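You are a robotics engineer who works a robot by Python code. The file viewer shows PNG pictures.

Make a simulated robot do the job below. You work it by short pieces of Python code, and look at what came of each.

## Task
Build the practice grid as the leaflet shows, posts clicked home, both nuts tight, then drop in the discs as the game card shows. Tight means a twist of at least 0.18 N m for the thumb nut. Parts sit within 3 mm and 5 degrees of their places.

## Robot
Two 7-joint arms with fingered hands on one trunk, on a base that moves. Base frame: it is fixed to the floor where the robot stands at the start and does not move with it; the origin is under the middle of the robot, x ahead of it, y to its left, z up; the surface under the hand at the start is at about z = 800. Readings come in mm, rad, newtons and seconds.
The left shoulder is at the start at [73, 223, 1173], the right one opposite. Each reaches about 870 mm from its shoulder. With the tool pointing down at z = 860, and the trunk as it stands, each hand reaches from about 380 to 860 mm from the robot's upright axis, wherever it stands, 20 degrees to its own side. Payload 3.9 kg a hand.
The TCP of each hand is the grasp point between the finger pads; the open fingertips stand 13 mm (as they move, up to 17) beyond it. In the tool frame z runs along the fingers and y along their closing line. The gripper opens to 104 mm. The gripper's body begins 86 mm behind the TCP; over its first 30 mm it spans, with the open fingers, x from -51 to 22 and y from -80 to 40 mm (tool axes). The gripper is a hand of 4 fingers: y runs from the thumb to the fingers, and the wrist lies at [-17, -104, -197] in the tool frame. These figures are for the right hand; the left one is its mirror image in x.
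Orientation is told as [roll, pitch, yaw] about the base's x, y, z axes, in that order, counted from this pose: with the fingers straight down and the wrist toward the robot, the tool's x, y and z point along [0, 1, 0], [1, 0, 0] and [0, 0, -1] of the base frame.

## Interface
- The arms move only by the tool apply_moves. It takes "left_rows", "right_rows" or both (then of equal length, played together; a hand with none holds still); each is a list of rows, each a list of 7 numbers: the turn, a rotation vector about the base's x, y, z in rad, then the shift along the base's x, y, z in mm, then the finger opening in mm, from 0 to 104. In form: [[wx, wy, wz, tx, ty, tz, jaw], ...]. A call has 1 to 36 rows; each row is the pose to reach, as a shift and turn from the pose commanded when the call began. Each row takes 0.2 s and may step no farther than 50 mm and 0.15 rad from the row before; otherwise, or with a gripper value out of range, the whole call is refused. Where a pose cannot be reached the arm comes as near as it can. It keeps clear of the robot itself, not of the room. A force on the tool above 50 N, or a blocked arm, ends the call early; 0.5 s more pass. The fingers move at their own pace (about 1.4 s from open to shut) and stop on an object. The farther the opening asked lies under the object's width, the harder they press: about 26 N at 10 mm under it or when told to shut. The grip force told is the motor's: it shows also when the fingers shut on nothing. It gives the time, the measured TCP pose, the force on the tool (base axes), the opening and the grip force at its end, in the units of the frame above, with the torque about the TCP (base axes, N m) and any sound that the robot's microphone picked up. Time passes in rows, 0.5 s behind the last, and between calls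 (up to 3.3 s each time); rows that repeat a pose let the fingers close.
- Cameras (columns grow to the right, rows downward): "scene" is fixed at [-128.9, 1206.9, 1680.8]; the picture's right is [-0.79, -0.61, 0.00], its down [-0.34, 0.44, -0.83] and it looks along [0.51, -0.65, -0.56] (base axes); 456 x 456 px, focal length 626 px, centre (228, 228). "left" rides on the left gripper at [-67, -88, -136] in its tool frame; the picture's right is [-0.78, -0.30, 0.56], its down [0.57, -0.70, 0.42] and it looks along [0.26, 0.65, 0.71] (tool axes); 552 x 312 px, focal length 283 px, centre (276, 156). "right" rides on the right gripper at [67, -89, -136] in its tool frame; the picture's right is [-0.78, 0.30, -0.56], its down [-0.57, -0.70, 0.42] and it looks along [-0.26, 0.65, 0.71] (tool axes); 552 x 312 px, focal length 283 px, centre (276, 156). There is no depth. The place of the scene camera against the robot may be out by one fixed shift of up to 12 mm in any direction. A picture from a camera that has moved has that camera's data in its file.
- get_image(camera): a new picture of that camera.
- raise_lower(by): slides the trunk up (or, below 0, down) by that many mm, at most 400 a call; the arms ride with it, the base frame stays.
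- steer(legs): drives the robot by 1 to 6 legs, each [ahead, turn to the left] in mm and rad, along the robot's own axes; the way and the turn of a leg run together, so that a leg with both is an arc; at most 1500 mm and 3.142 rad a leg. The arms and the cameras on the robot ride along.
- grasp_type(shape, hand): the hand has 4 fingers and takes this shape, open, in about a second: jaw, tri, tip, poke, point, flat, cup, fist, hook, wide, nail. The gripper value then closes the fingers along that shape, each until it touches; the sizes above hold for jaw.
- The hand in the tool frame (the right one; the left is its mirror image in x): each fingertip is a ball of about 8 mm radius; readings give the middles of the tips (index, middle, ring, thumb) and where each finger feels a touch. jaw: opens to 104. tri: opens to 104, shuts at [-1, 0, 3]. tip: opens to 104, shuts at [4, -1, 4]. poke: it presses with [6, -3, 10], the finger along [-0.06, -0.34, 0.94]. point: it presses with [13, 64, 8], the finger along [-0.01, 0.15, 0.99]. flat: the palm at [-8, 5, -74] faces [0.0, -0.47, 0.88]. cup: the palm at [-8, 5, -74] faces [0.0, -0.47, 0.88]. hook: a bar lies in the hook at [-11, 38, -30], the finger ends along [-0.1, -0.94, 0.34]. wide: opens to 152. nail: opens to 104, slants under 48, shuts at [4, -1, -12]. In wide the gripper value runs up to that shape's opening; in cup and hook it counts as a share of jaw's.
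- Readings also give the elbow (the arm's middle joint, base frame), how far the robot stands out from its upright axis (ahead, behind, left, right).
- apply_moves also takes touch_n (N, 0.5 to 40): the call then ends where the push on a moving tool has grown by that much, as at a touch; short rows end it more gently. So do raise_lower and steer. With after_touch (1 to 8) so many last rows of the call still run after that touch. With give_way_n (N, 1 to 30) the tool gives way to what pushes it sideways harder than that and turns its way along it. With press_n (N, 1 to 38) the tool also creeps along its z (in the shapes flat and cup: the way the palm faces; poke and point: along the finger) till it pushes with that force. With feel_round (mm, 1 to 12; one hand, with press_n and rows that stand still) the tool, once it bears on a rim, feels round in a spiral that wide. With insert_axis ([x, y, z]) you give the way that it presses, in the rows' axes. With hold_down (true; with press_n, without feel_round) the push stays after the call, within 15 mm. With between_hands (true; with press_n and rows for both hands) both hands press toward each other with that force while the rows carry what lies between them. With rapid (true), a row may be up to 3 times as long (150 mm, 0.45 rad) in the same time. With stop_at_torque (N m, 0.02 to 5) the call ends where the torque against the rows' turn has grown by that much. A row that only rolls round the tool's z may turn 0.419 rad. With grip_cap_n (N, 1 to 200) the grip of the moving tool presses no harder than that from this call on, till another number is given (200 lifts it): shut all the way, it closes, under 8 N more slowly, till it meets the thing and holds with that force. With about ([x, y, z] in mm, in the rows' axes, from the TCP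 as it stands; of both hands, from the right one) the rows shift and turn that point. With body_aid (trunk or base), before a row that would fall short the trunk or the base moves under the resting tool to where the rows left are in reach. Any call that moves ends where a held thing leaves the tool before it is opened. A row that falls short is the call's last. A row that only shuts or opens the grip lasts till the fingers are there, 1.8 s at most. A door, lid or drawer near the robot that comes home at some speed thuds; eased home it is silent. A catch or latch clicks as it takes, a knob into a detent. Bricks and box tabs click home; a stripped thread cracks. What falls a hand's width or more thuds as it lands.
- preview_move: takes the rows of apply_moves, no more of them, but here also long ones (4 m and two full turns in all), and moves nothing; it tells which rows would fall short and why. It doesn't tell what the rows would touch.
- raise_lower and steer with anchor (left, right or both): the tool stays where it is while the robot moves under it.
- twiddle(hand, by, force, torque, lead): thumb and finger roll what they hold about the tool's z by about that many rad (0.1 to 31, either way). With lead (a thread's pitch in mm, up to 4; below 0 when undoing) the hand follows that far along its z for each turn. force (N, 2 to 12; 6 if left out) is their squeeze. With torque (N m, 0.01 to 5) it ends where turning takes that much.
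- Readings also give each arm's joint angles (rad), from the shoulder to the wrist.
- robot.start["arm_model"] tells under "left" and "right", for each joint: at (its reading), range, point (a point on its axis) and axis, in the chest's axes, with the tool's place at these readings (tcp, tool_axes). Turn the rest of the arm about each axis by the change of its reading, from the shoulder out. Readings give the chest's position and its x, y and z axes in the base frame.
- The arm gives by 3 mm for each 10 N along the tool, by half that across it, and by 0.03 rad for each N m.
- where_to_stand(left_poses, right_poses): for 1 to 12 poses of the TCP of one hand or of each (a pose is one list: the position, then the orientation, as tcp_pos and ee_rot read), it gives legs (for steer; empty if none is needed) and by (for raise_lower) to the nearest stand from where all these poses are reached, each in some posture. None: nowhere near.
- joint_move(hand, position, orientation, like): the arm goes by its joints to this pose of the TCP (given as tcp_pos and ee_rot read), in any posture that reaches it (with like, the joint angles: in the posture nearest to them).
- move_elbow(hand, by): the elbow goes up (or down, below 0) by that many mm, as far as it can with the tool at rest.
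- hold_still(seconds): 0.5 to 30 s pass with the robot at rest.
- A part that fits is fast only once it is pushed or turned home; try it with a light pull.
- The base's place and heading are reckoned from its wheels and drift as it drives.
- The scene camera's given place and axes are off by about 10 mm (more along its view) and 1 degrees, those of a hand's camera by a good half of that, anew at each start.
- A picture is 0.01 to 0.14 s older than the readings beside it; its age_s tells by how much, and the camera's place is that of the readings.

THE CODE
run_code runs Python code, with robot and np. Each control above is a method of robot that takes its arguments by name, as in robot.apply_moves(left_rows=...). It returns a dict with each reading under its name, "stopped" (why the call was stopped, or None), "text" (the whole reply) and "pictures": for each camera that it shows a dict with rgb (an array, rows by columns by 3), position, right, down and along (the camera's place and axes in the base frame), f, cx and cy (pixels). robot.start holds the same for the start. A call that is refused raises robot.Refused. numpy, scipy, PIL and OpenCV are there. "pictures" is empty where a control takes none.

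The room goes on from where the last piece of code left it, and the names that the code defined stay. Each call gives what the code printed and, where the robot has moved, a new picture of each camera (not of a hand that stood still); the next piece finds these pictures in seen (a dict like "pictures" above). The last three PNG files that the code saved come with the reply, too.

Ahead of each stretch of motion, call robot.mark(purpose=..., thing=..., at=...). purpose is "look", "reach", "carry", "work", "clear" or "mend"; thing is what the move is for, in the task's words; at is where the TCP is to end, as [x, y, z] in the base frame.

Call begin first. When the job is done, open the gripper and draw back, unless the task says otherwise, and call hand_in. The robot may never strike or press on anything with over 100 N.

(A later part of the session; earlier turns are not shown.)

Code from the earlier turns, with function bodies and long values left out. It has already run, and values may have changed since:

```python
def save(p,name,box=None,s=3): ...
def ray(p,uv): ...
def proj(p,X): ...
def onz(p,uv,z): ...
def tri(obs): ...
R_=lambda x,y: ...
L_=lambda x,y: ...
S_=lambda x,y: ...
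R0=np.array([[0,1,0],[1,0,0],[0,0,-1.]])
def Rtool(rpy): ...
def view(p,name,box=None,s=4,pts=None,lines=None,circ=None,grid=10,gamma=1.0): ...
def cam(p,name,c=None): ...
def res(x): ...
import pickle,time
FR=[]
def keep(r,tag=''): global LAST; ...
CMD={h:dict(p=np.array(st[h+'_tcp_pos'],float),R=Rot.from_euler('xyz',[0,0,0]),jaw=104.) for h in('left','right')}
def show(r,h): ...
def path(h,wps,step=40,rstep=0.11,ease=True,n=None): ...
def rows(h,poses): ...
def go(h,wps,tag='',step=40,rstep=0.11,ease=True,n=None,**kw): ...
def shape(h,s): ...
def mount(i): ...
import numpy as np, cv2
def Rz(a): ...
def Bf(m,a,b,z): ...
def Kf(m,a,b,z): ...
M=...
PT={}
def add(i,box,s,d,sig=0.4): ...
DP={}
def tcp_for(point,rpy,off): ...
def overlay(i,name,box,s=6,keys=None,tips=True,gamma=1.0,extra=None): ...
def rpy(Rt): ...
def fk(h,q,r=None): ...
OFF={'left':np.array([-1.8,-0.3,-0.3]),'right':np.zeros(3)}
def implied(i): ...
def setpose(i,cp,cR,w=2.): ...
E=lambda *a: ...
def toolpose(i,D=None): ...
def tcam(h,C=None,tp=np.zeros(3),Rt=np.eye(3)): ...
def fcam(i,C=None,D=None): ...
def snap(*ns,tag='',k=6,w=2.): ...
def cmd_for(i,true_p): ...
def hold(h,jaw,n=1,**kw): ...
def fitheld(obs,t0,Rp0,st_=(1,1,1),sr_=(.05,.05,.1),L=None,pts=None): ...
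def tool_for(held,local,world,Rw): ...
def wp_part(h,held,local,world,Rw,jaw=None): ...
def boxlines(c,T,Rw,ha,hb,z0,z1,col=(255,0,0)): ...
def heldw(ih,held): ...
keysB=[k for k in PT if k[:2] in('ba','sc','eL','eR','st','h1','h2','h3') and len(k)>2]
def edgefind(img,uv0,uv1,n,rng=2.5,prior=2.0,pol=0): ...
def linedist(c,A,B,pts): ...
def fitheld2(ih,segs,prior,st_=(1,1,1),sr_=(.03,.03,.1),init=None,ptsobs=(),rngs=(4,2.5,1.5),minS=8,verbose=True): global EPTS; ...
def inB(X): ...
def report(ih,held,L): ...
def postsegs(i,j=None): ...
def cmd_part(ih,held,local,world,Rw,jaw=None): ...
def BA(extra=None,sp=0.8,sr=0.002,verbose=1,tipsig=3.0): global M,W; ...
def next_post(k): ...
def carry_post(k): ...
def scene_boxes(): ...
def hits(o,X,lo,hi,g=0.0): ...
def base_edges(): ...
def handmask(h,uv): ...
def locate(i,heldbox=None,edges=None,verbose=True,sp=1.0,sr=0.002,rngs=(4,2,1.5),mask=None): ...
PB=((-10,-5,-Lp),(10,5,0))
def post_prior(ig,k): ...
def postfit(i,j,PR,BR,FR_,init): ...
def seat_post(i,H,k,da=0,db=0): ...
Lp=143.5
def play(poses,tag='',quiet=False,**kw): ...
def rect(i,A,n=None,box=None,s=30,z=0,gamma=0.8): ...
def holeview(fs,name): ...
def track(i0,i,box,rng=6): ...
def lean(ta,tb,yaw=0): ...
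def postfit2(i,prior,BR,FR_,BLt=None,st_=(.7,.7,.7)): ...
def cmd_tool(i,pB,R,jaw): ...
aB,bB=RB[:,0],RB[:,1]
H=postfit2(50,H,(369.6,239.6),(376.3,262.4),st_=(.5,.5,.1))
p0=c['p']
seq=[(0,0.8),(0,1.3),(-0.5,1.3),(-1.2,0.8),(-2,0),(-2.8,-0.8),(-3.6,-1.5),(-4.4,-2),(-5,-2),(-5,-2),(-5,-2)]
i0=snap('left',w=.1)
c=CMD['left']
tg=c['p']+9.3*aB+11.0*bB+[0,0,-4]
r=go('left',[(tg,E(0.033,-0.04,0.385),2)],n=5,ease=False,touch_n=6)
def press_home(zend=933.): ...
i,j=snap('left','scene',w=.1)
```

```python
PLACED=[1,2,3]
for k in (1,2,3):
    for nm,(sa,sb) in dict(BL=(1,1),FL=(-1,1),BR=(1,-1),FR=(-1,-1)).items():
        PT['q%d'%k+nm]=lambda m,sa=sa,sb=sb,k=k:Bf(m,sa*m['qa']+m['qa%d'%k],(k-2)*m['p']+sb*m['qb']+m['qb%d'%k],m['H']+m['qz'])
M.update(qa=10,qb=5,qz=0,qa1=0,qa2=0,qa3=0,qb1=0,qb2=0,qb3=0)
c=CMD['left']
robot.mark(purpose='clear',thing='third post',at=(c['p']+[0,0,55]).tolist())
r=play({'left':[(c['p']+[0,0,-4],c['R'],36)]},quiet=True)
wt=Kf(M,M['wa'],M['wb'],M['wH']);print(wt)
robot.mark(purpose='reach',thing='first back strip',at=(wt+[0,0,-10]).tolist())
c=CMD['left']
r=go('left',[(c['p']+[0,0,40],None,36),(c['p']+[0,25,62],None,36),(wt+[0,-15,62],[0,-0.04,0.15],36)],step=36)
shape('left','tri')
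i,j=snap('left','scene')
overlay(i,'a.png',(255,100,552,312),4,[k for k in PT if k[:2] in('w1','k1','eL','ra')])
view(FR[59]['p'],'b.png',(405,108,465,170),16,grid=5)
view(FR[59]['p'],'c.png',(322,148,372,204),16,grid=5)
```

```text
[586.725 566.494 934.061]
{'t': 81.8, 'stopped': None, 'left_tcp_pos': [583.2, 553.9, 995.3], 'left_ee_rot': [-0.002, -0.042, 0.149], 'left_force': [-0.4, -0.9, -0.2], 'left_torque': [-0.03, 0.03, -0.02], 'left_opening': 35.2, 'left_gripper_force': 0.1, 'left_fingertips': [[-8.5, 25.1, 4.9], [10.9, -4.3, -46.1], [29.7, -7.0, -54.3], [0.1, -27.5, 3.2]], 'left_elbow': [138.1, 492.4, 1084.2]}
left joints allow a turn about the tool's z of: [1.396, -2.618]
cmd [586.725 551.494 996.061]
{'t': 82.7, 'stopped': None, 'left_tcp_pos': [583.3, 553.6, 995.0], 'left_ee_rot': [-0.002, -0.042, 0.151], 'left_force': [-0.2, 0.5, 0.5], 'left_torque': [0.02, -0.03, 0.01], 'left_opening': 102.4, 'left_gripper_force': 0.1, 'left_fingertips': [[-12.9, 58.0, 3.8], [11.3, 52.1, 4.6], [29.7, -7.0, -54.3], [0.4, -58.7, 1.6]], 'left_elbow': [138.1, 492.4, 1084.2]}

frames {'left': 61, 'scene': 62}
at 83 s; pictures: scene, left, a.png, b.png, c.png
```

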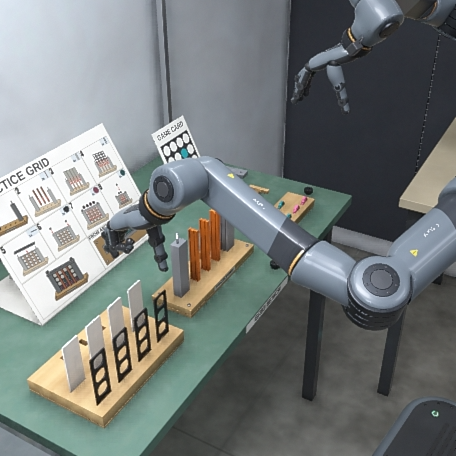

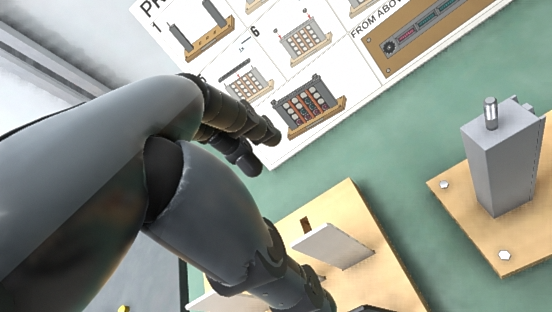

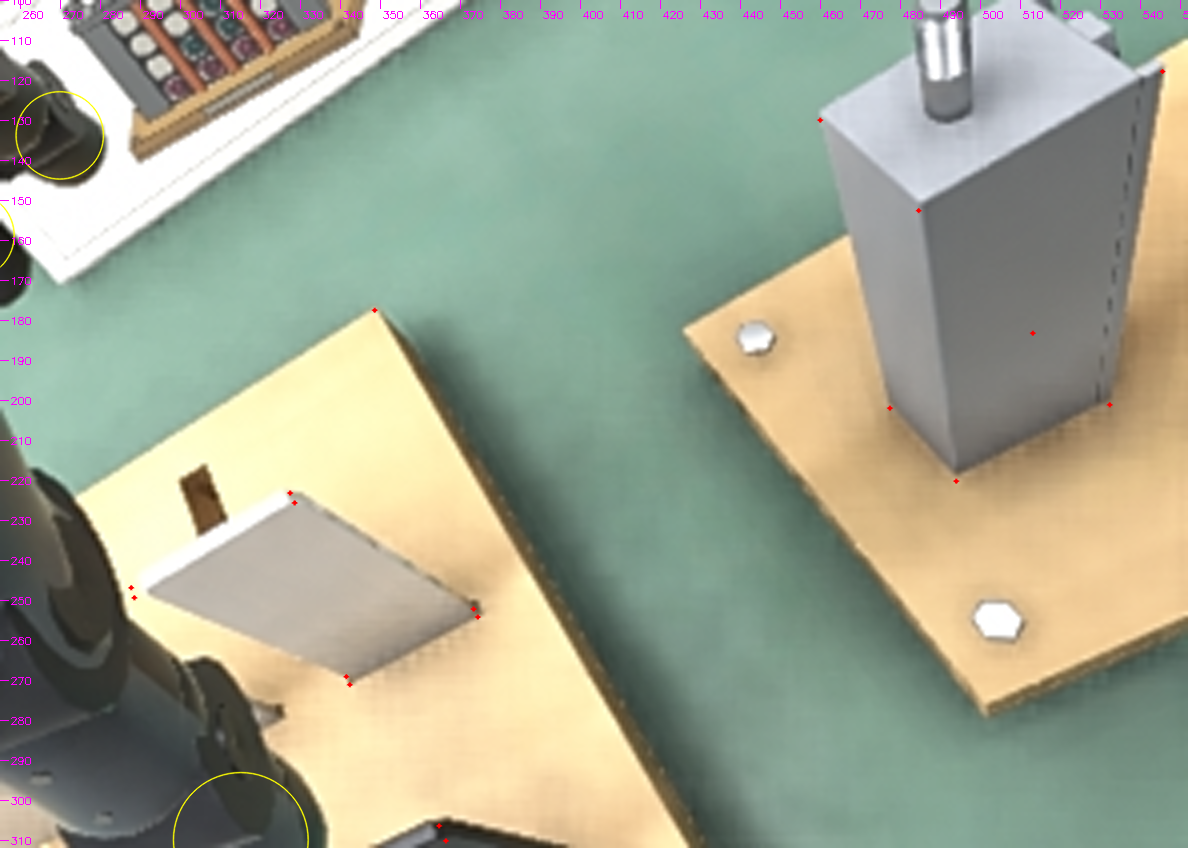

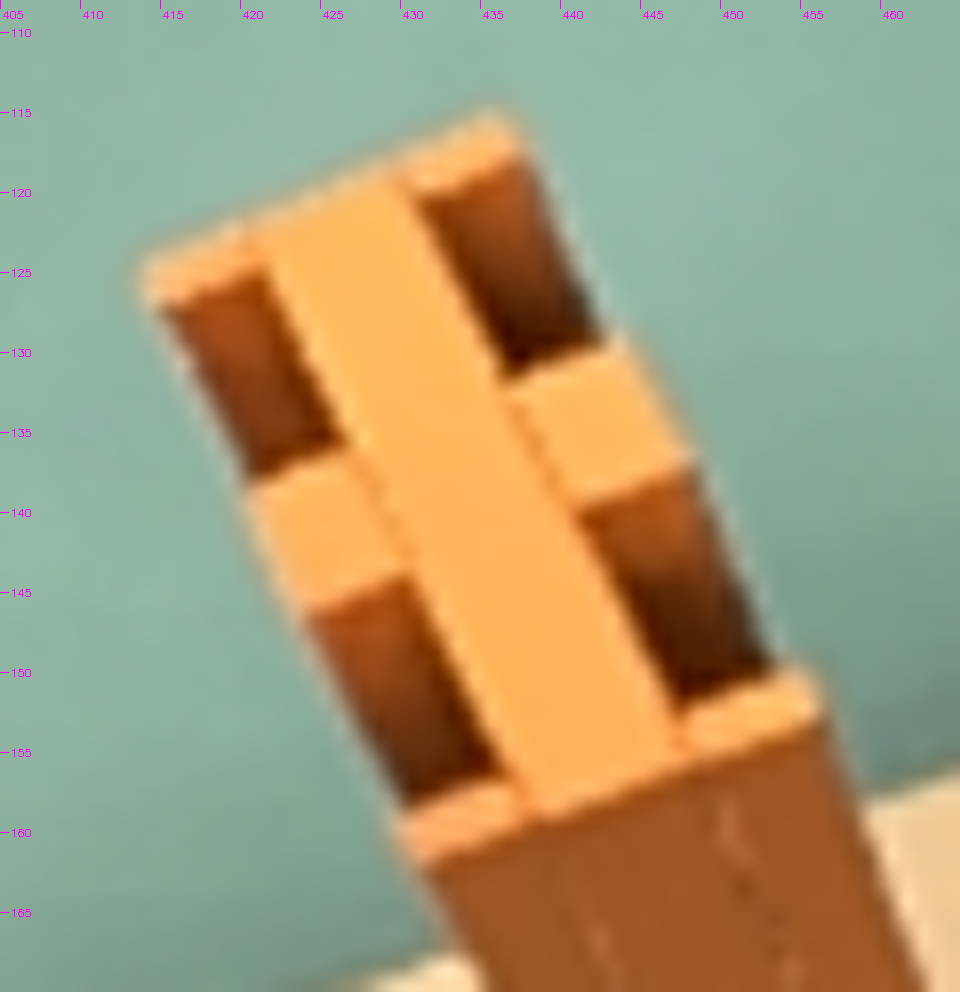

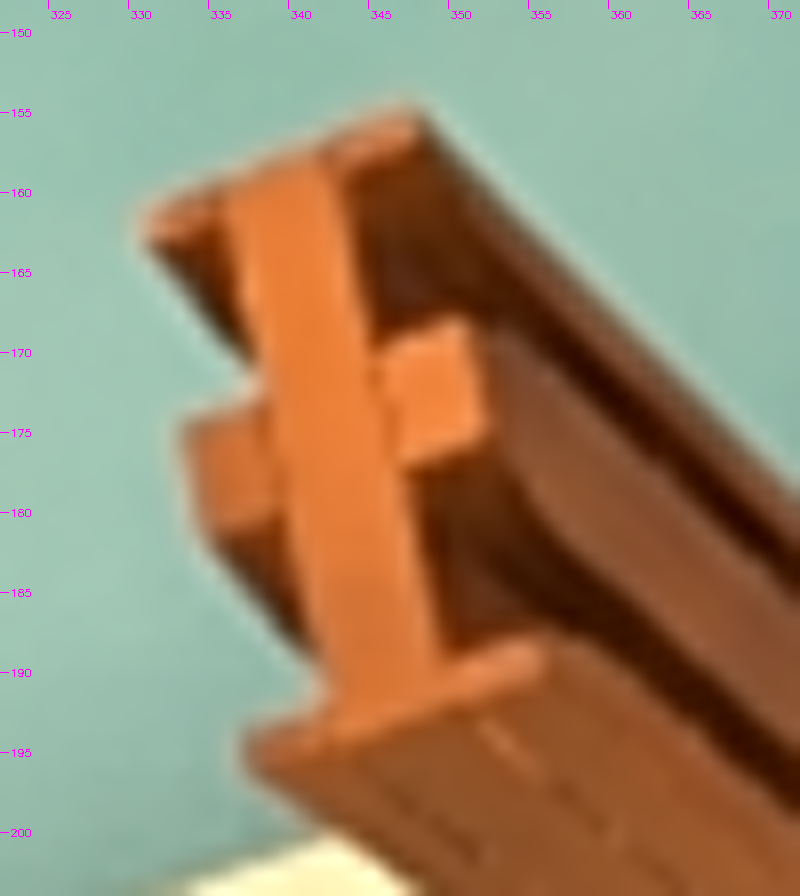

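```python
setpose(61,CMD['left']['p'],CMD['left']['R'],0.01)
add(59,(405,108),16,dict(q1BL=(132,268),q1BR=(508,105),q1FR=(828,715),q1FL=(415,872)),0.4)
add(59,(322,148),16,dict(q2BL=(133,220),q2BR=(418,95),q2FR=(555,668),q2FL=(245,775)),0.4)
add(59,(255,100),4,dict(screwFL=(131,838),eLbFo=(166,707),eLbFi=(286,678),eRbFi=(1152,464),h1FL=(862,540),h1FR=(930,525),h2FL=(622,600),h2FR=(678,587),h3FL=(419,648),h3FR=(467,637)),0.6)
add(61,(255,100),4,dict(baseBL=(683,329),screwBL=(756,338),screwFL=(997,620),baseFL=(986,707),eLtBo=(820,114),eLtFo=(921,203),eLbFo=(956,473),eLbBo=(891,401),eLbFi=(1111,399),eLtFi=(1164,68),studbL=(946,104),rackBR=(378,307),leafBL=(61,285),p1bBL=(179,480),p1bBR=(206,463),w1bFL=(349,684),w1bFR=(481,613)),0.45)
add(18,(255,170),9,dict(q1BL=(808,80),q1BR=(952,28),q1FR=(1021,322),q1FL=(868,358),h3BL=(612,733),h3BR=(694,716),h3FR=(726,906),h3FL=(642,924)),0.4)
add(18,(255,110),4,dict(studR=(845,54),studbR=(873,165),eRtBo=(950,57),eRtFo=(1038,199),eRbFo=(1058,489),eRbFi=(863,529),eRtFi=(720,299),eRtBi=(664,163),baseBR=(1048,176)),0.45)
add(49,(230,140),6,dict(p2bBL=(1019,475),p2bBR=(1103,449),p2bFR=(1165,607),p2bFL=(1075,632),p3bFL=(718,724),p3bFR=(794,703),p3bBR=(754,554)),0.6)
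t=time.time()
ex=lambda m,X,C:[m['qa1']/.7,m['qa2']/.7,m['qa3']/.7,m['qb1']/.7,m['qb2']/.7,m['qb3']/.7,m['qz']/.7]
s=BA(extra=ex,sp=1.0);print(time.time()-t)
def anchor(h,i):
    d=toolpose(i)[0]-OFF[h]-FR[i]['cmd'][0];CMD[h]['p']=CMD[h]['p']+d;FR[i]['cmd']=(FR[i]['cmd'][0]+d,FR[i]['cmd'][1]);print('anchor',d)
anchor('left',61)
c=fcam(61)
for uv in((290,246.5),(328.5,222.6),(291.5,248),(330,224)): print(Rz(M['Kpsi']).T@(onz(c,uv,M['Kz']+M['wH'])-[M['Kx'],M['Ky'],M['Kz']]))
view(FR[61]['p'],'a.png',(280,212,385,280),12,grid=5,gamma=2)
```

```text
cost 116.27390831293374 786
left [-0.591 -0.313 -0.06 ] [-4.202  2.767  2.309]
right [-0.082  0.387  0.112] [-0.935  8.082 -2.15 ]
scene [ 1.193 -0.164  0.418] [12.403  7.764 -0.628]
{'Bx': 609.2, 'By': 327.7, 'Bz': 821.9, 'Bpsi': 0.134, 'La': 50.2, 'Lb': 139.9, 'p': 43.6, 'ha': 10.6, 'hb': 5.3, 'e0': 82.3, 'e1': 114.8, 'ea': 10.0, 'H': 130.6, 'sb': 103.0, 'sH': 156.6, 'sa_': 37.8, 'sb_': 128.0, 'Kx': 507.0, 'Ky': 520.2, 'Kz': 829.6, 'Kpsi': 0.136, 'KA': 175.9, 'KB': 249.9, 'pa': 150.9, 'pb': 75.3, 'pp': 49.8, 'pH': 118.7, 'pw': 5.5, 'pd': 10.6, 'wa': 85.2, 'wb': 35.5, 'ww': 19.2, 'wH': 104.5, 'wt': 1.1, 'ka': 25.5, 'kb': 35.5, 'kH': 103.4, 'kp': 60.1, 'qa': 10.3, 'qb': 5.0, 'qz': 0.1, 'qa1': -0.2, 'qa2': -0.3, 'qa3': 0.0, 'qb1': 0.2, 'qb2': 0.1, 'qb3': -0.0}
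{10: [1.1, -1.6, -0.9, 0.5, 0.5, -0.8], 13: [1.9, -0.8, -0.5, 0.3, 0.6, 0.4], 15: [0.6, -1.0, -0.9, 0.3, 0.1, 0.1], 17: [-0.3, -0.3, 0.4, 0.8, -0.2, -0.8], 18: [-0.0, -0.8, 0.7, 0.2, 0.2, 1.4], 49: [0.0, 0.0, 0.1, 0.1, 0.1, -0.3], 59: [-0.8, 0.9, 1.6, -0.7, 0.3, -0.3], 61: [0.5, 1.0, -0.9, -0.3, -0.9, 0.3]}
outl [(2, 'studL', [-1.1, -0.1]), (3, 'p2tFL', [-1.6, 1.3]), (18, 'q1FL', [0.2, 1.1]), (61, 'studbL', [0.6, 1.2])]
0.965580940246582
anchor [-1.806  2.554 -0.024]
[ 84.897  53.345 104.46 ]
[ 85.618  16.213 104.46 ]
[ 83.158  52.496 104.46 ]
[ 84.021  15.59  104.46 ]
at 83 s; pictures: a.png
```

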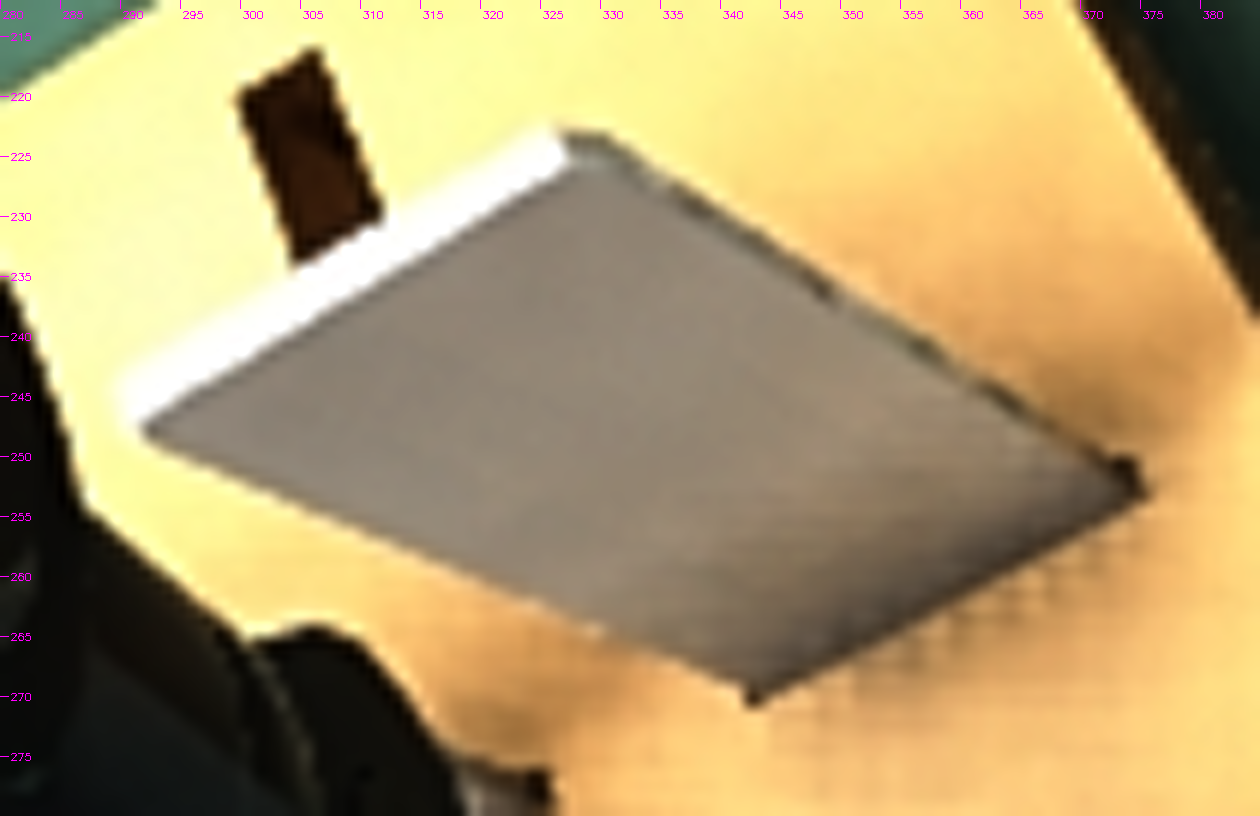

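```python
rpS=[0,-0.045,M['Kpsi']];offS=np.array([1.5,-0.5,3.5]);RK=Rz(M['Kpsi']);aK,bK=RK[:,0],RK[:,1]
def strip_top(c,k): return Kf(M,M[c+'a']-0.5,M[c+'b']+(k-1)*M['kp'],M[c+'H'])
g=tcp_for(strip_top('w',1)+[0,0,-13],rpS,offS)-OFF['left'];print(g)
robot.mark(purpose='reach',thing='first back strip',at=g.tolist())
ps=path('left',[(g+[0,0,36],rpS,22)],n=5)
ps=[(p,R,j) for (p,R,_),j in zip(ps,(60,35,22,22,22))]
ps+=[(g+[0,0,z],E(*rpS),22) for z in (24,12,4,0)]+[(g,E(*rpS),0)]*2
r=play({'left':ps})
i=snap('left')
overlay(i,'a.png',(230,140,450,312),6,[k for k in PT if k[:2] in('w1','w2','ra')])
```

```text
[588.188 565.607 924.868]
{'t': 86.5, 'stopped': None, 'left_tcp_pos': [588.5, 563.7, 924.1], 'left_ee_rot': [-0.001, -0.039, 0.139], 'left_force': [0.5, 0.3, -0.1], 'left_mean force': [0.02, 0.16, 0.06], 'left_torque': [0.03, -0.05, -0.04], 'left_opening': 0.3, 'left_gripper_force': 25.7, 'left_fingertips': [[-7.1, 7.5, 2.7], [11.2, 6.8, 2.6], [30.1, -7.1, -57.8], [0.0, -6.9, 2.1]], 'left_touch': [[-6.9, 2.0, 3.7], [11.3, 2.2, 2.0], None, [0.7, -0.7, 1.4]], 'left_elbow': [137.3, 480.2, 1056.7]}
left joints allow a turn about the tool's z of: [1.222, -2.443]
cmd [588.188 565.607 924.868]
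frames {'left': 63}
at 86 s; pictures: scene, left, a.png
```

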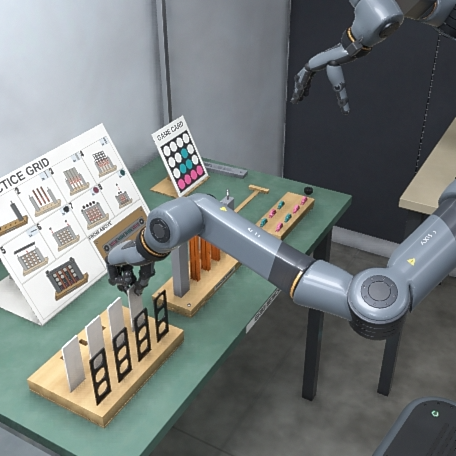

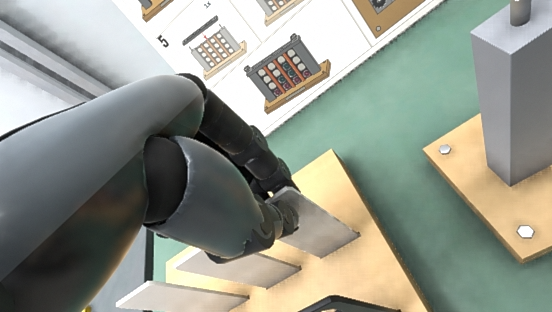

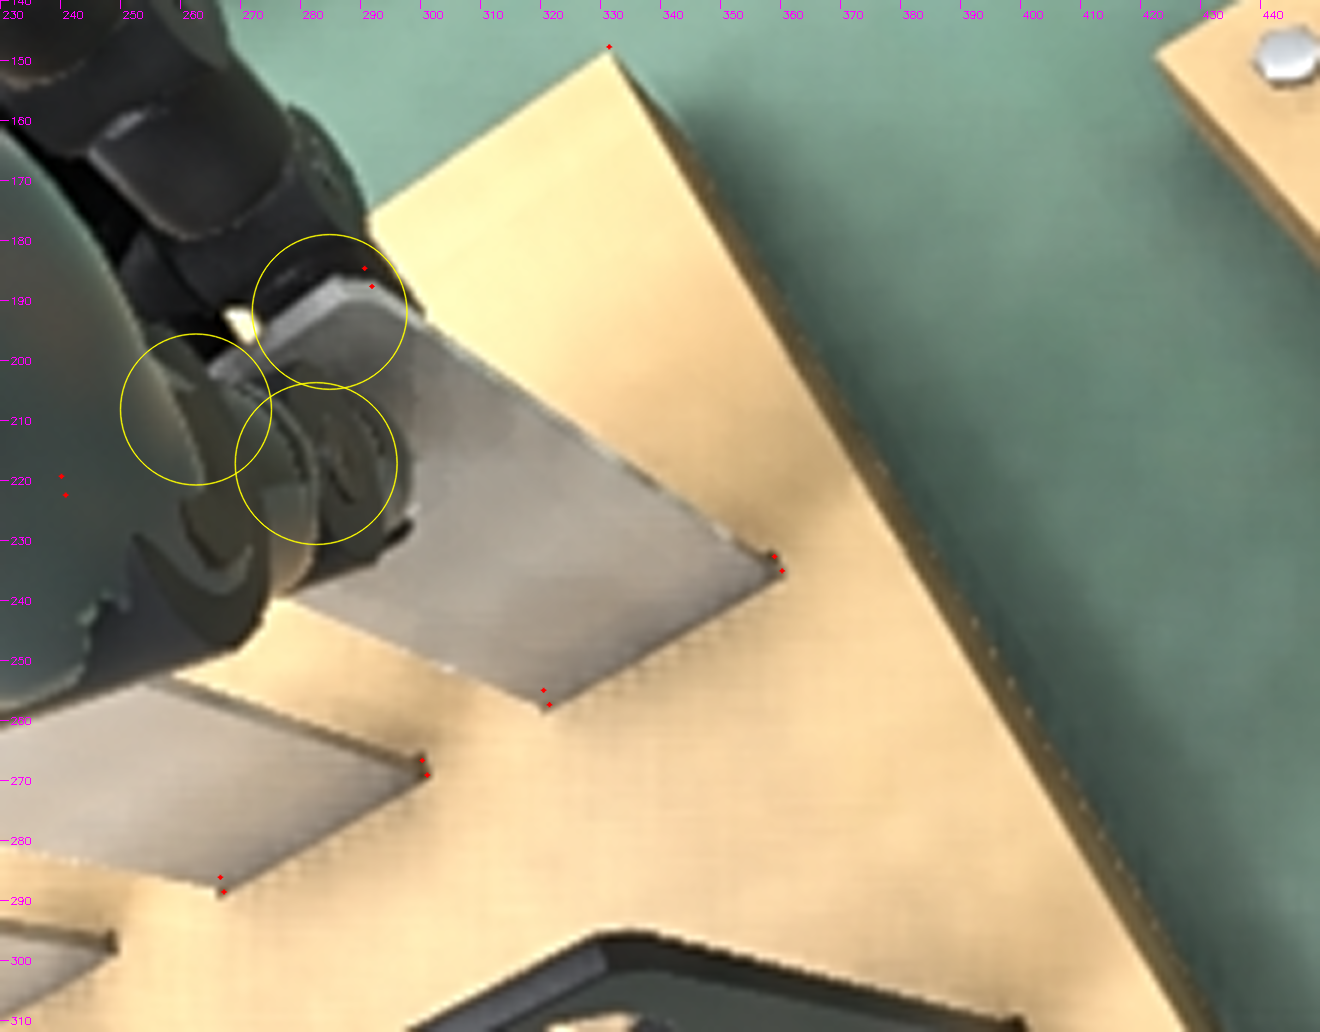

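```python
Ls=129.;sw,stt=19.,1.5
def strip_prior(ig,c,k):
    tp,Rt=toolpose(ig);t=Rt.T@(strip_top(c,k)-tp);t[1]=0.8+0.045*(-13.);return (t,Rt.T@RK)
HS=strip_prior(63,'w',1);print(HS)
RB=Rz(M['Bpsi']);aB,bB=RB[:,0],RB[:,1]
def colb(k): return (2.5-k)*M['p']   # k=1 is the left bay
def carry_strip(HS,k,a,name,zh=10):
    c=CMD['left'];b=colb(k);H_=M['H']
    ps=path('left',[(c['p']+[0,0,36],None,0)],step=12,ease=False)
    bnow=inB(c['p'])[1]
    way=[(a,max(150,bnow-70),H_+25),(a,135,H_+42),(a,max(b+12,75),H_+42)]+([(a,b+15,H_+26)] if k>1 else [])+[(a,b,H_+zh)]
    if bnow<260: way=way[1:]
    w=[(c['p']+[0,0,105],None,0)]+[wp_part('left',HS,(0,0,-Ls),Bf(M,*x),RB,0) for x in way]
    sv=dict(CMD['left']);CMD['left']=dict(p=ps[-1][0],R=ps[-1][1],jaw=0)
    ps+=path('left',w,step=40);CMD['left']=sv
    robot.mark(purpose='carry',thing=name,at=w[-1][0].tolist())
    return ps
ps=carry_strip(HS,4,5.3,'first back strip',14)
for p,R,j in ps:
    Rt=R.as_matrix()@R0;print(inB(p+OFF['left']+Rt@(HS[0]+HS[1]@[0,0,-Ls])),end=' ')
print(robot.preview_move(left_rows=rows('left',ps))['text'])
```

```text
(array([ 2.165,  0.215, -9.707]), array([[-0.002,  1.   , -0.001],
       [ 0.999,  0.002,  0.043],
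       [ 0.043, -0.001, -0.999]]))
[  9.548 240.858  -4.579] [  9.548 240.858   7.421] [  9.548 240.858  19.421] [  9.548 240.858  37.086] [  9.548 240.858  72.414] [  8.941 225.736 100.45 ] [  7.831 198.083 122.445] [  6.722 170.431 144.44 ] [  5.612 142.779 166.435] [  5.3   109.61  172.623] [  5.3    74.288 172.532] [  5.3    39.244 168.058] [  5.3     4.2   163.585] [  5.3   -30.844 159.111] [  5.3   -55.682 152.347] [  5.3   -65.338 144.623] every row is in reach
left fingertips at the last pose, as now bent (base frame): [[633.0, 253.0, 1084.0], [630.0, 271.0, 1084.0], [611.0, 287.0, 1144.0], [618.0, 258.0, 1084.0]]
at 86 s; pictures: scene
```

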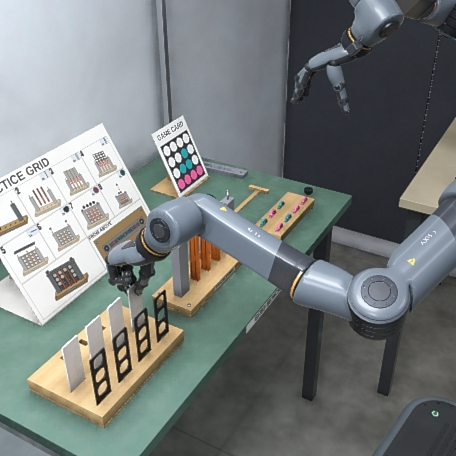

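```python
r=play({'left':ps})
i,j,k=snap('left','scene','right')
SB=((-stt,-sw,-Ls),(stt,sw,0))
overlay(i,'a.png',(255,150,455,312),6,[k for k in PT if k[:2] in('q1','q2','q3','eR','st')],extra=boxlines(fcam(i),*heldw(i,HS),stt,sw,0,-Ls,(0,0,255)))
overlay(j,'b.png',(170,110,270,270),7,[k for k in PT if k[:2] in('q1','q2','q3','eR','st')],extra=boxlines(fcam(j),*heldw(i,HS),stt,sw,0,-Ls,(0,0,255)))
view(FR[k]['p'],'c.png',(0,0,276,200),4)
```

```text
{'t': 90.2, 'stopped': None, 'left_tcp_pos': [625.9, 258.6, 1086.0], 'left_ee_rot': [-0.001, -0.039, 0.139], 'left_force': [0.2, 0.9, -0.3], 'left_torque': [0.02, 0.03, 0.0], 'left_opening': 0.0, 'left_gripper_force': 26.8, 'left_fingertips': [[-7.1, 7.5, 2.7], [11.3, 6.0, 2.9], [29.9, -4.0, -63.7], [0.0, -6.9, 2.1]], 'left_touch': [[-8.4, 1.8, 2.9], [11.1, 1.2, 2.8], None, [0.4, -1.2, 3.1]], 'left_elbow': [264.7, 437.1, 1106.1]}
left joints allow a turn about the tool's z of: [2.443, -2.618]
cmd [ 625.181  261.728 1086.071]
frames {'left': 64, 'scene': 65, 'right': 66}
at 90 s; pictures: scene, left, a.png, b.png, c.png
```

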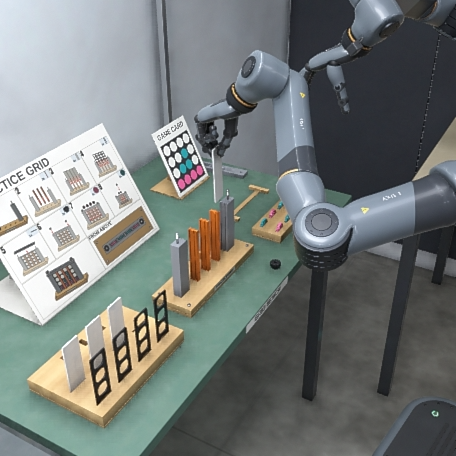

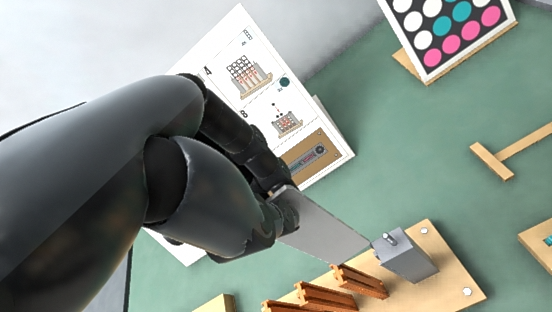

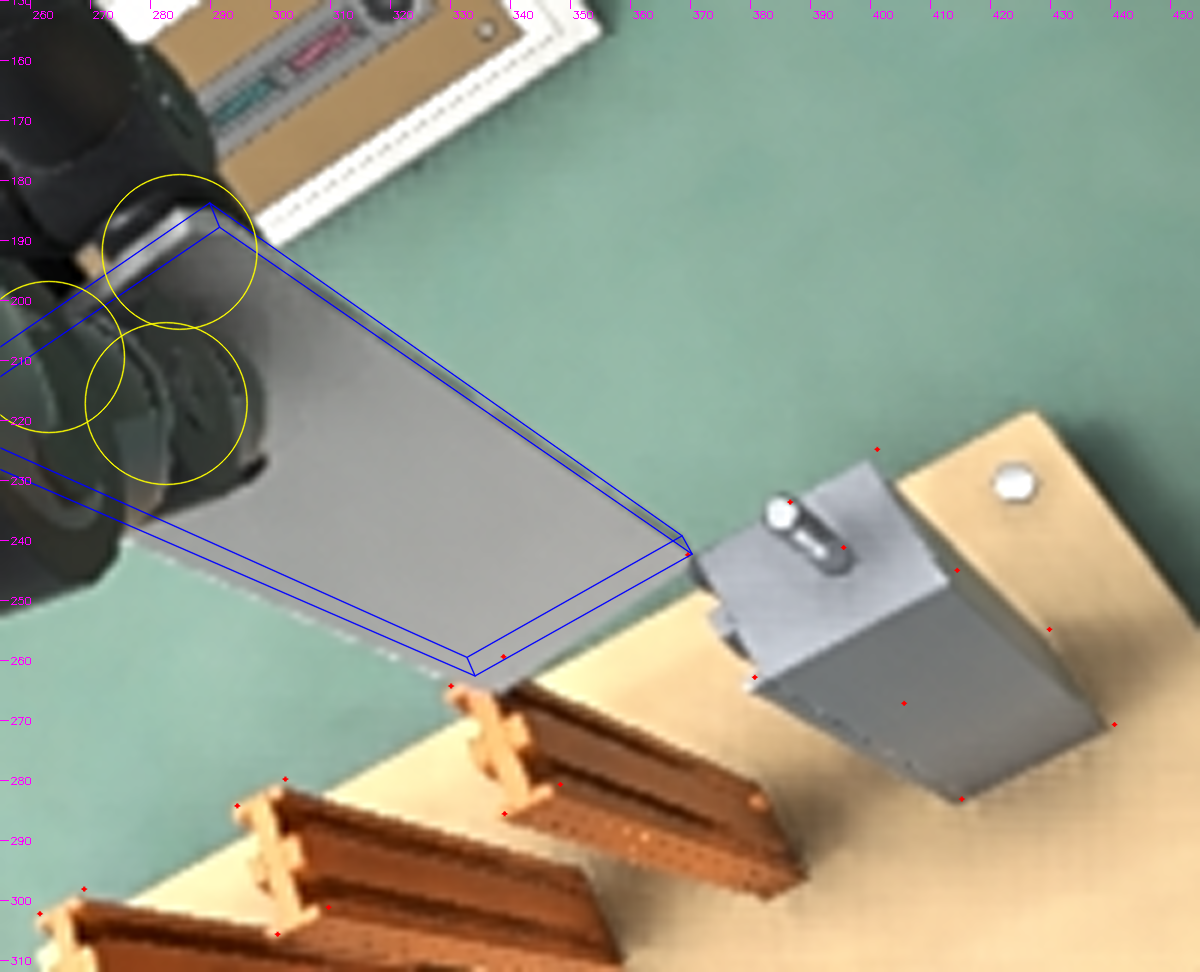

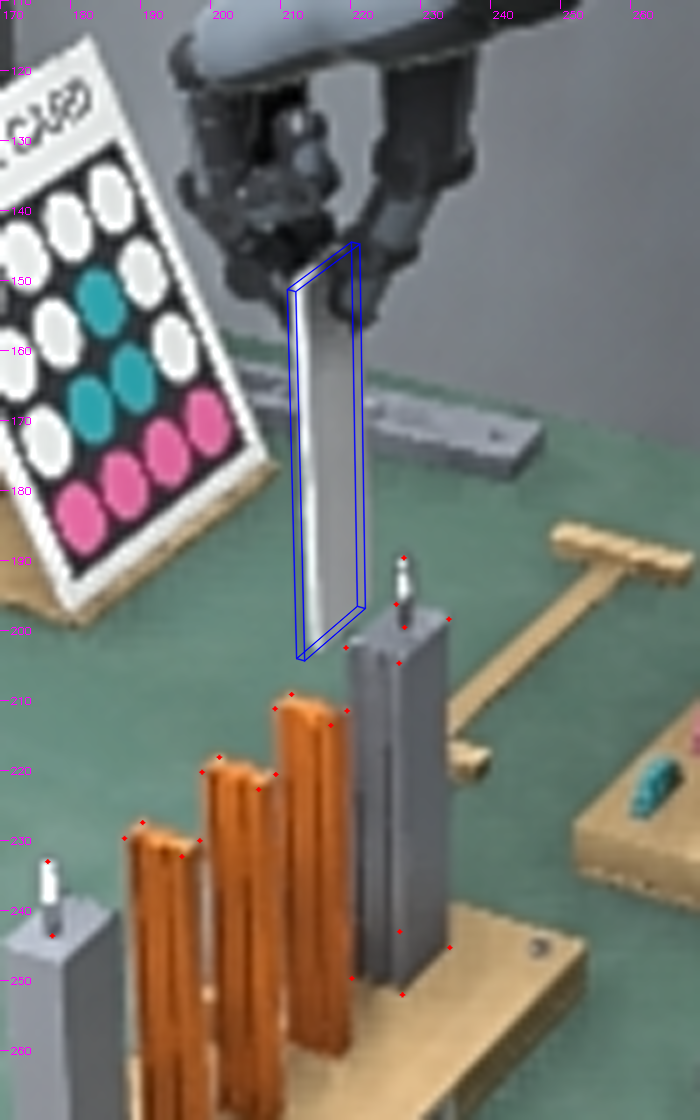

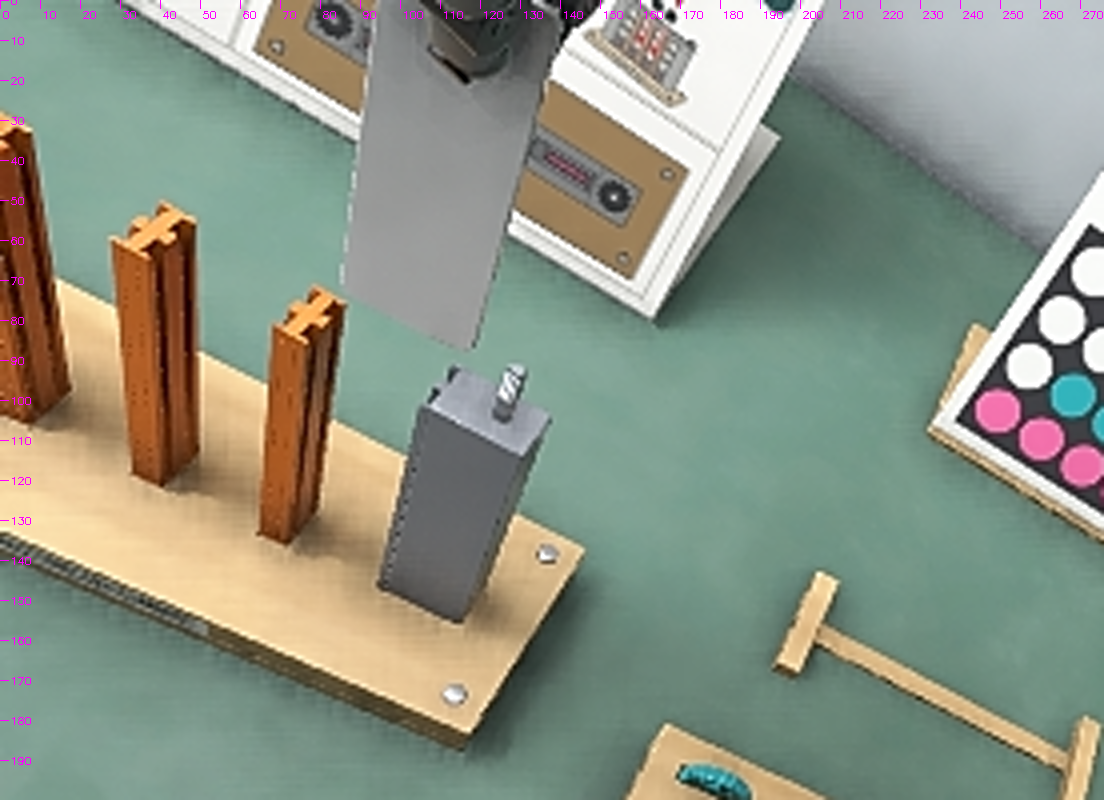

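```python
add(64,(255,150),6,dict(baseBR=(1034,410),screwBR=(1014,482),studR=(781,513),eRtBo=(868,460),eRtFo=(948,578),eRbFo=(1107,728),eRbFi=(956,806),eRtFi=(744,689),q1FL=(505,820),q1FR=(555,791),q2BL=(236,812),q2BR=(282,785),q2FL=(274,939),q2FR=(323,912),q3BR=(82,898),lf3=(486,30),leafBR=(603,32)),0.45)
add(1,(0,0),4,dict(q1FL=(272,326),q1FR=(307,340),q1BL=(317,285),q1BR=(349,301),q2FL=(109,239),q2FR=(150,256),q2BL=(163,201),q2BR=(198,218)),0.5)
s=BA(extra=ex,sp=1.0)
def tie(k,k0):
    for key in('tp','Rt','cmd'): FR[k][key]=FR[k0][key]
    DP[k]=DP[k0].copy()
tie(66,1)
def stripsegs(i,kind):
    L=Ls
    if kind=='left': return [(i,(stt,-sw,-25),(stt,-sw,-L+6),12),(i,(-stt,sw,-65),(-stt,sw,-L+8),8),(i,(-stt,-sw+5,-L),(-stt,sw-9,-L),8)]
    if kind=='right': return [(i,(stt,-sw,-45),(stt,-sw,-L+6),8),(i,(-stt,sw,-55),(-stt,sw,-L+6),8),(i,(-stt,-sw+4,-L),(-stt,sw-4,-L),8)]
    if kind=='scene': return [(i,(stt,sw,-30),(stt,sw,-L+6),8),(i,(-stt,-sw,-40),(-stt,-sw,-L+6),8),(i,(-stt,-sw+5,-L),(-stt,sw-5,-L),4)]
for Ls,sw in((129,19),(128,19.3),(129,19.3),(130,19.3),(131,19.3)):
    print(Ls,sw);H=fitheld2(64,stripsegs(64,'left')+stripsegs(66,'right')+stripsegs(65,'scene'),HS,st_=(.5,1.5,.7),sr_=(.03,.03,.05),rngs=(4,2,1.5),minS=4);report(64,H,Ls)
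```

```text
cost 130.26748818012896 842
left [-0.604 -0.312 -0.044] [-4.255  2.504  2.209]
right [-0.02   0.446  0.108] [-1.61   8.359 -2.076]
scene [ 1.195 -0.164  0.417] [12.319  7.601  0.01 ]
{'Bx': 609.2, 'By': 327.8, 'Bz': 822.2, 'Bpsi': 0.134, 'La': 50.1, 'Lb': 139.7, 'p': 43.5, 'ha': 10.6, 'hb': 5.3, 'e0': 82.2, 'e1': 114.6, 'ea': 10.0, 'H': 130.6, 'sb': 102.9, 'sH': 156.5, 'sa_': 37.8, 'sb_': 127.8, 'Kx': 507.1, 'Ky': 520.1, 'Kz': 829.9, 'Kpsi': 0.136, 'KA': 175.8, 'KB': 249.8, 'pa': 150.8, 'pb': 75.3, 'pp': 49.8, 'pH': 118.6, 'pw': 5.5, 'pd': 10.6, 'wa': 85.2, 'wb': 35.5, 'ww': 19.2, 'wH': 104.4, 'wt': 1.1, 'ka': 25.5, 'kb': 35.5, 'kH': 103.3, 'kp': 60.1, 'qa': 10.3, 'qb': 5.0, 'qz': -0.0, 'qa1': -0.2, 'qa2': -0.2, 'qa3': -0.3, 'qb1': 0.1, 'qb2': -0.0, 'qb3': 0.0}
{13: [1.6, -0.8, -0.6, 0.2, 0.9, 0.4], 15: [0.4, -1.0, -1.0, 0.2, 0.4, 0.1], 17: [-0.3, -0.3, 0.4, 0.7, -0.3, -0.8], 18: [0.2, -0.5, 0.6, 0.2, 0.4, 1.1], 49: [0.0, 0.0, 0.1, 0.0, 0.0, -0.4], 59: [-0.3, 1.2, 1.6, -0.7, 0.4, -0.4], 61: [0.5, 1.0, -0.9, -0.2, -0.9, 0.2], 64: [-0.1, -0.1, 0.1, 0.3, -1.5, 1.2]}
outl [(2, 'studL', [-1.1, -0.1]), (3, 'p2tFL', [-1.6, 1.3]), (18, 'q1FL', [0.4, 1.0]), (61, 'studbL', [0.6, 1.2])]
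129 19
held [ 0.117  0.448 -0.129] [-0.275  1.244  3.74 ] edge res [(64, 12, -0.14), (64, 8, -0.38), (64, 8, 0.07), (66, 8, 0.65), (66, 8, 0.2), (66, 8, -0.04), (65, 8, -0.08), (65, 8, -0.06), (65, 4, 0.42)]
top in B [  6.251 -67.802 274.962] foot in B [  3.411 -68.538 145.995] tilt deg (about a,b,z) [-0.284  1.272  3.898]
128 19.3
held [ 0.136  0.815 -0.811] [-0.522  1.286  2.764] edge res [(64, 12, -0.04), (64, 8, -0.27), (64, 8, 0.02), (66, 8, 0.89), (66, 8, 0.03), (66, 8, -0.13), (65, 8, -0.33), (65, 8, 0.12), (65, 4, 0.38)]
top in B [  6.269 -67.436 274.279] foot in B [  3.366 -68.696 146.319] tilt deg (about a,b,z) [-0.531  1.314  2.922]
129 19.3
held [ 0.099  0.812 -0.17 ] [-0.48   1.189  2.794] edge res [(64, 12, -0.05), (64, 8, -0.22), (64, 8, -0.01), (66, 8, 0.87), (66, 8, 0.02), (66, 8, -0.05), (65, 8, -0.34), (65, 8, 0.07), (65, 4, 0.42)]
top in B [  6.233 -67.438 274.92 ] foot in B [  3.523 -68.609 145.954] tilt deg (about a,b,z) [-0.489  1.217  2.952]
130 19.3
held [0.058 0.643 0.234] [-0.32   1.03   2.435] edge res [(64, 12, -0.05), (64, 8, -0.4), (64, 8, -0.11), (66, 8, 0.81), (66, 8, 0.07), (66, 8, 0.05), (65, 8, -0.44), (65, 8, 0.04), (65, 4, 0.5)]
top in B [  6.192 -67.607 275.324] foot in B [  3.811 -68.407 145.349] tilt deg (about a,b,z) [-0.329  1.057  2.593]
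131 19.3
held [0.574 0.454 3.82 ] [-0.664  2.435  0.344] edge res [(64, 12, -0.21), (64, 8, -0.49), (64, 8, -0.51), (66, 8, 0.82), (66, 8, 0.3), (66, 8, 0.44), (65, 8, -0.02), (65, 7, 1.11), (65, 4, 0.67)]
top in B [  6.711 -67.795 278.911] foot in B [  1.091 -69.362 148.041] tilt deg (about a,b,z) [-0.675  2.462  0.502]
at 90 s; pictures: none, as the robot has not moved
```

```python
Ls,sw=129.,19.1
H=fitheld2(64,stripsegs(64,'left')+stripsegs(66,'right')[1:]+[(66,(-stt,-sw,-45),(-stt,-sw,-Ls+6),8)]+stripsegs(65,'scene'),HS,st_=(.5,1.5,.7),sr_=(.03,.03,.05),rngs=(4,2,1.5),minS=4);report(64,H,Ls)
kq=[k for k in PT if k[:2] in('q1','q2','q3','eR','eL','st')]
overlay(64,'a.png',(310,215,400,295),13,kq,extra=boxlines(fcam(64),*heldw(64,H),stt,sw,0,-Ls,(0,0,255)))
overlay(66,'b.png',(60,30,145,120),12,kq,tips=False,extra=boxlines(fcam(66),*heldw(64,H),stt,sw,0,-Ls,(0,0,255)))
overlay(65,'c.png',(195,135,245,225),12,kq,tips=False,extra=boxlines(fcam(65),*heldw(64,H),stt,sw,0,-Ls,(0,0,255)))
```

```text
held [ 0.026  0.527 -0.116] [-0.37   1.175  3.362] edge res [(64, 12, -0.05), (64, 8, -0.29), (64, 8, 0.05), (66, 8, 0.24), (66, 8, -0.06), (66, 8, 0.11), (65, 8, -0.15), (65, 8, 0.01), (65, 4, 0.41)]
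top in B [  6.161 -67.724 274.975] foot in B [  3.481 -68.658 146.006] tilt deg (about a,b,z) [-0.378  1.203  3.52 ]
at 90 s; pictures: a.png, b.png, c.png
```

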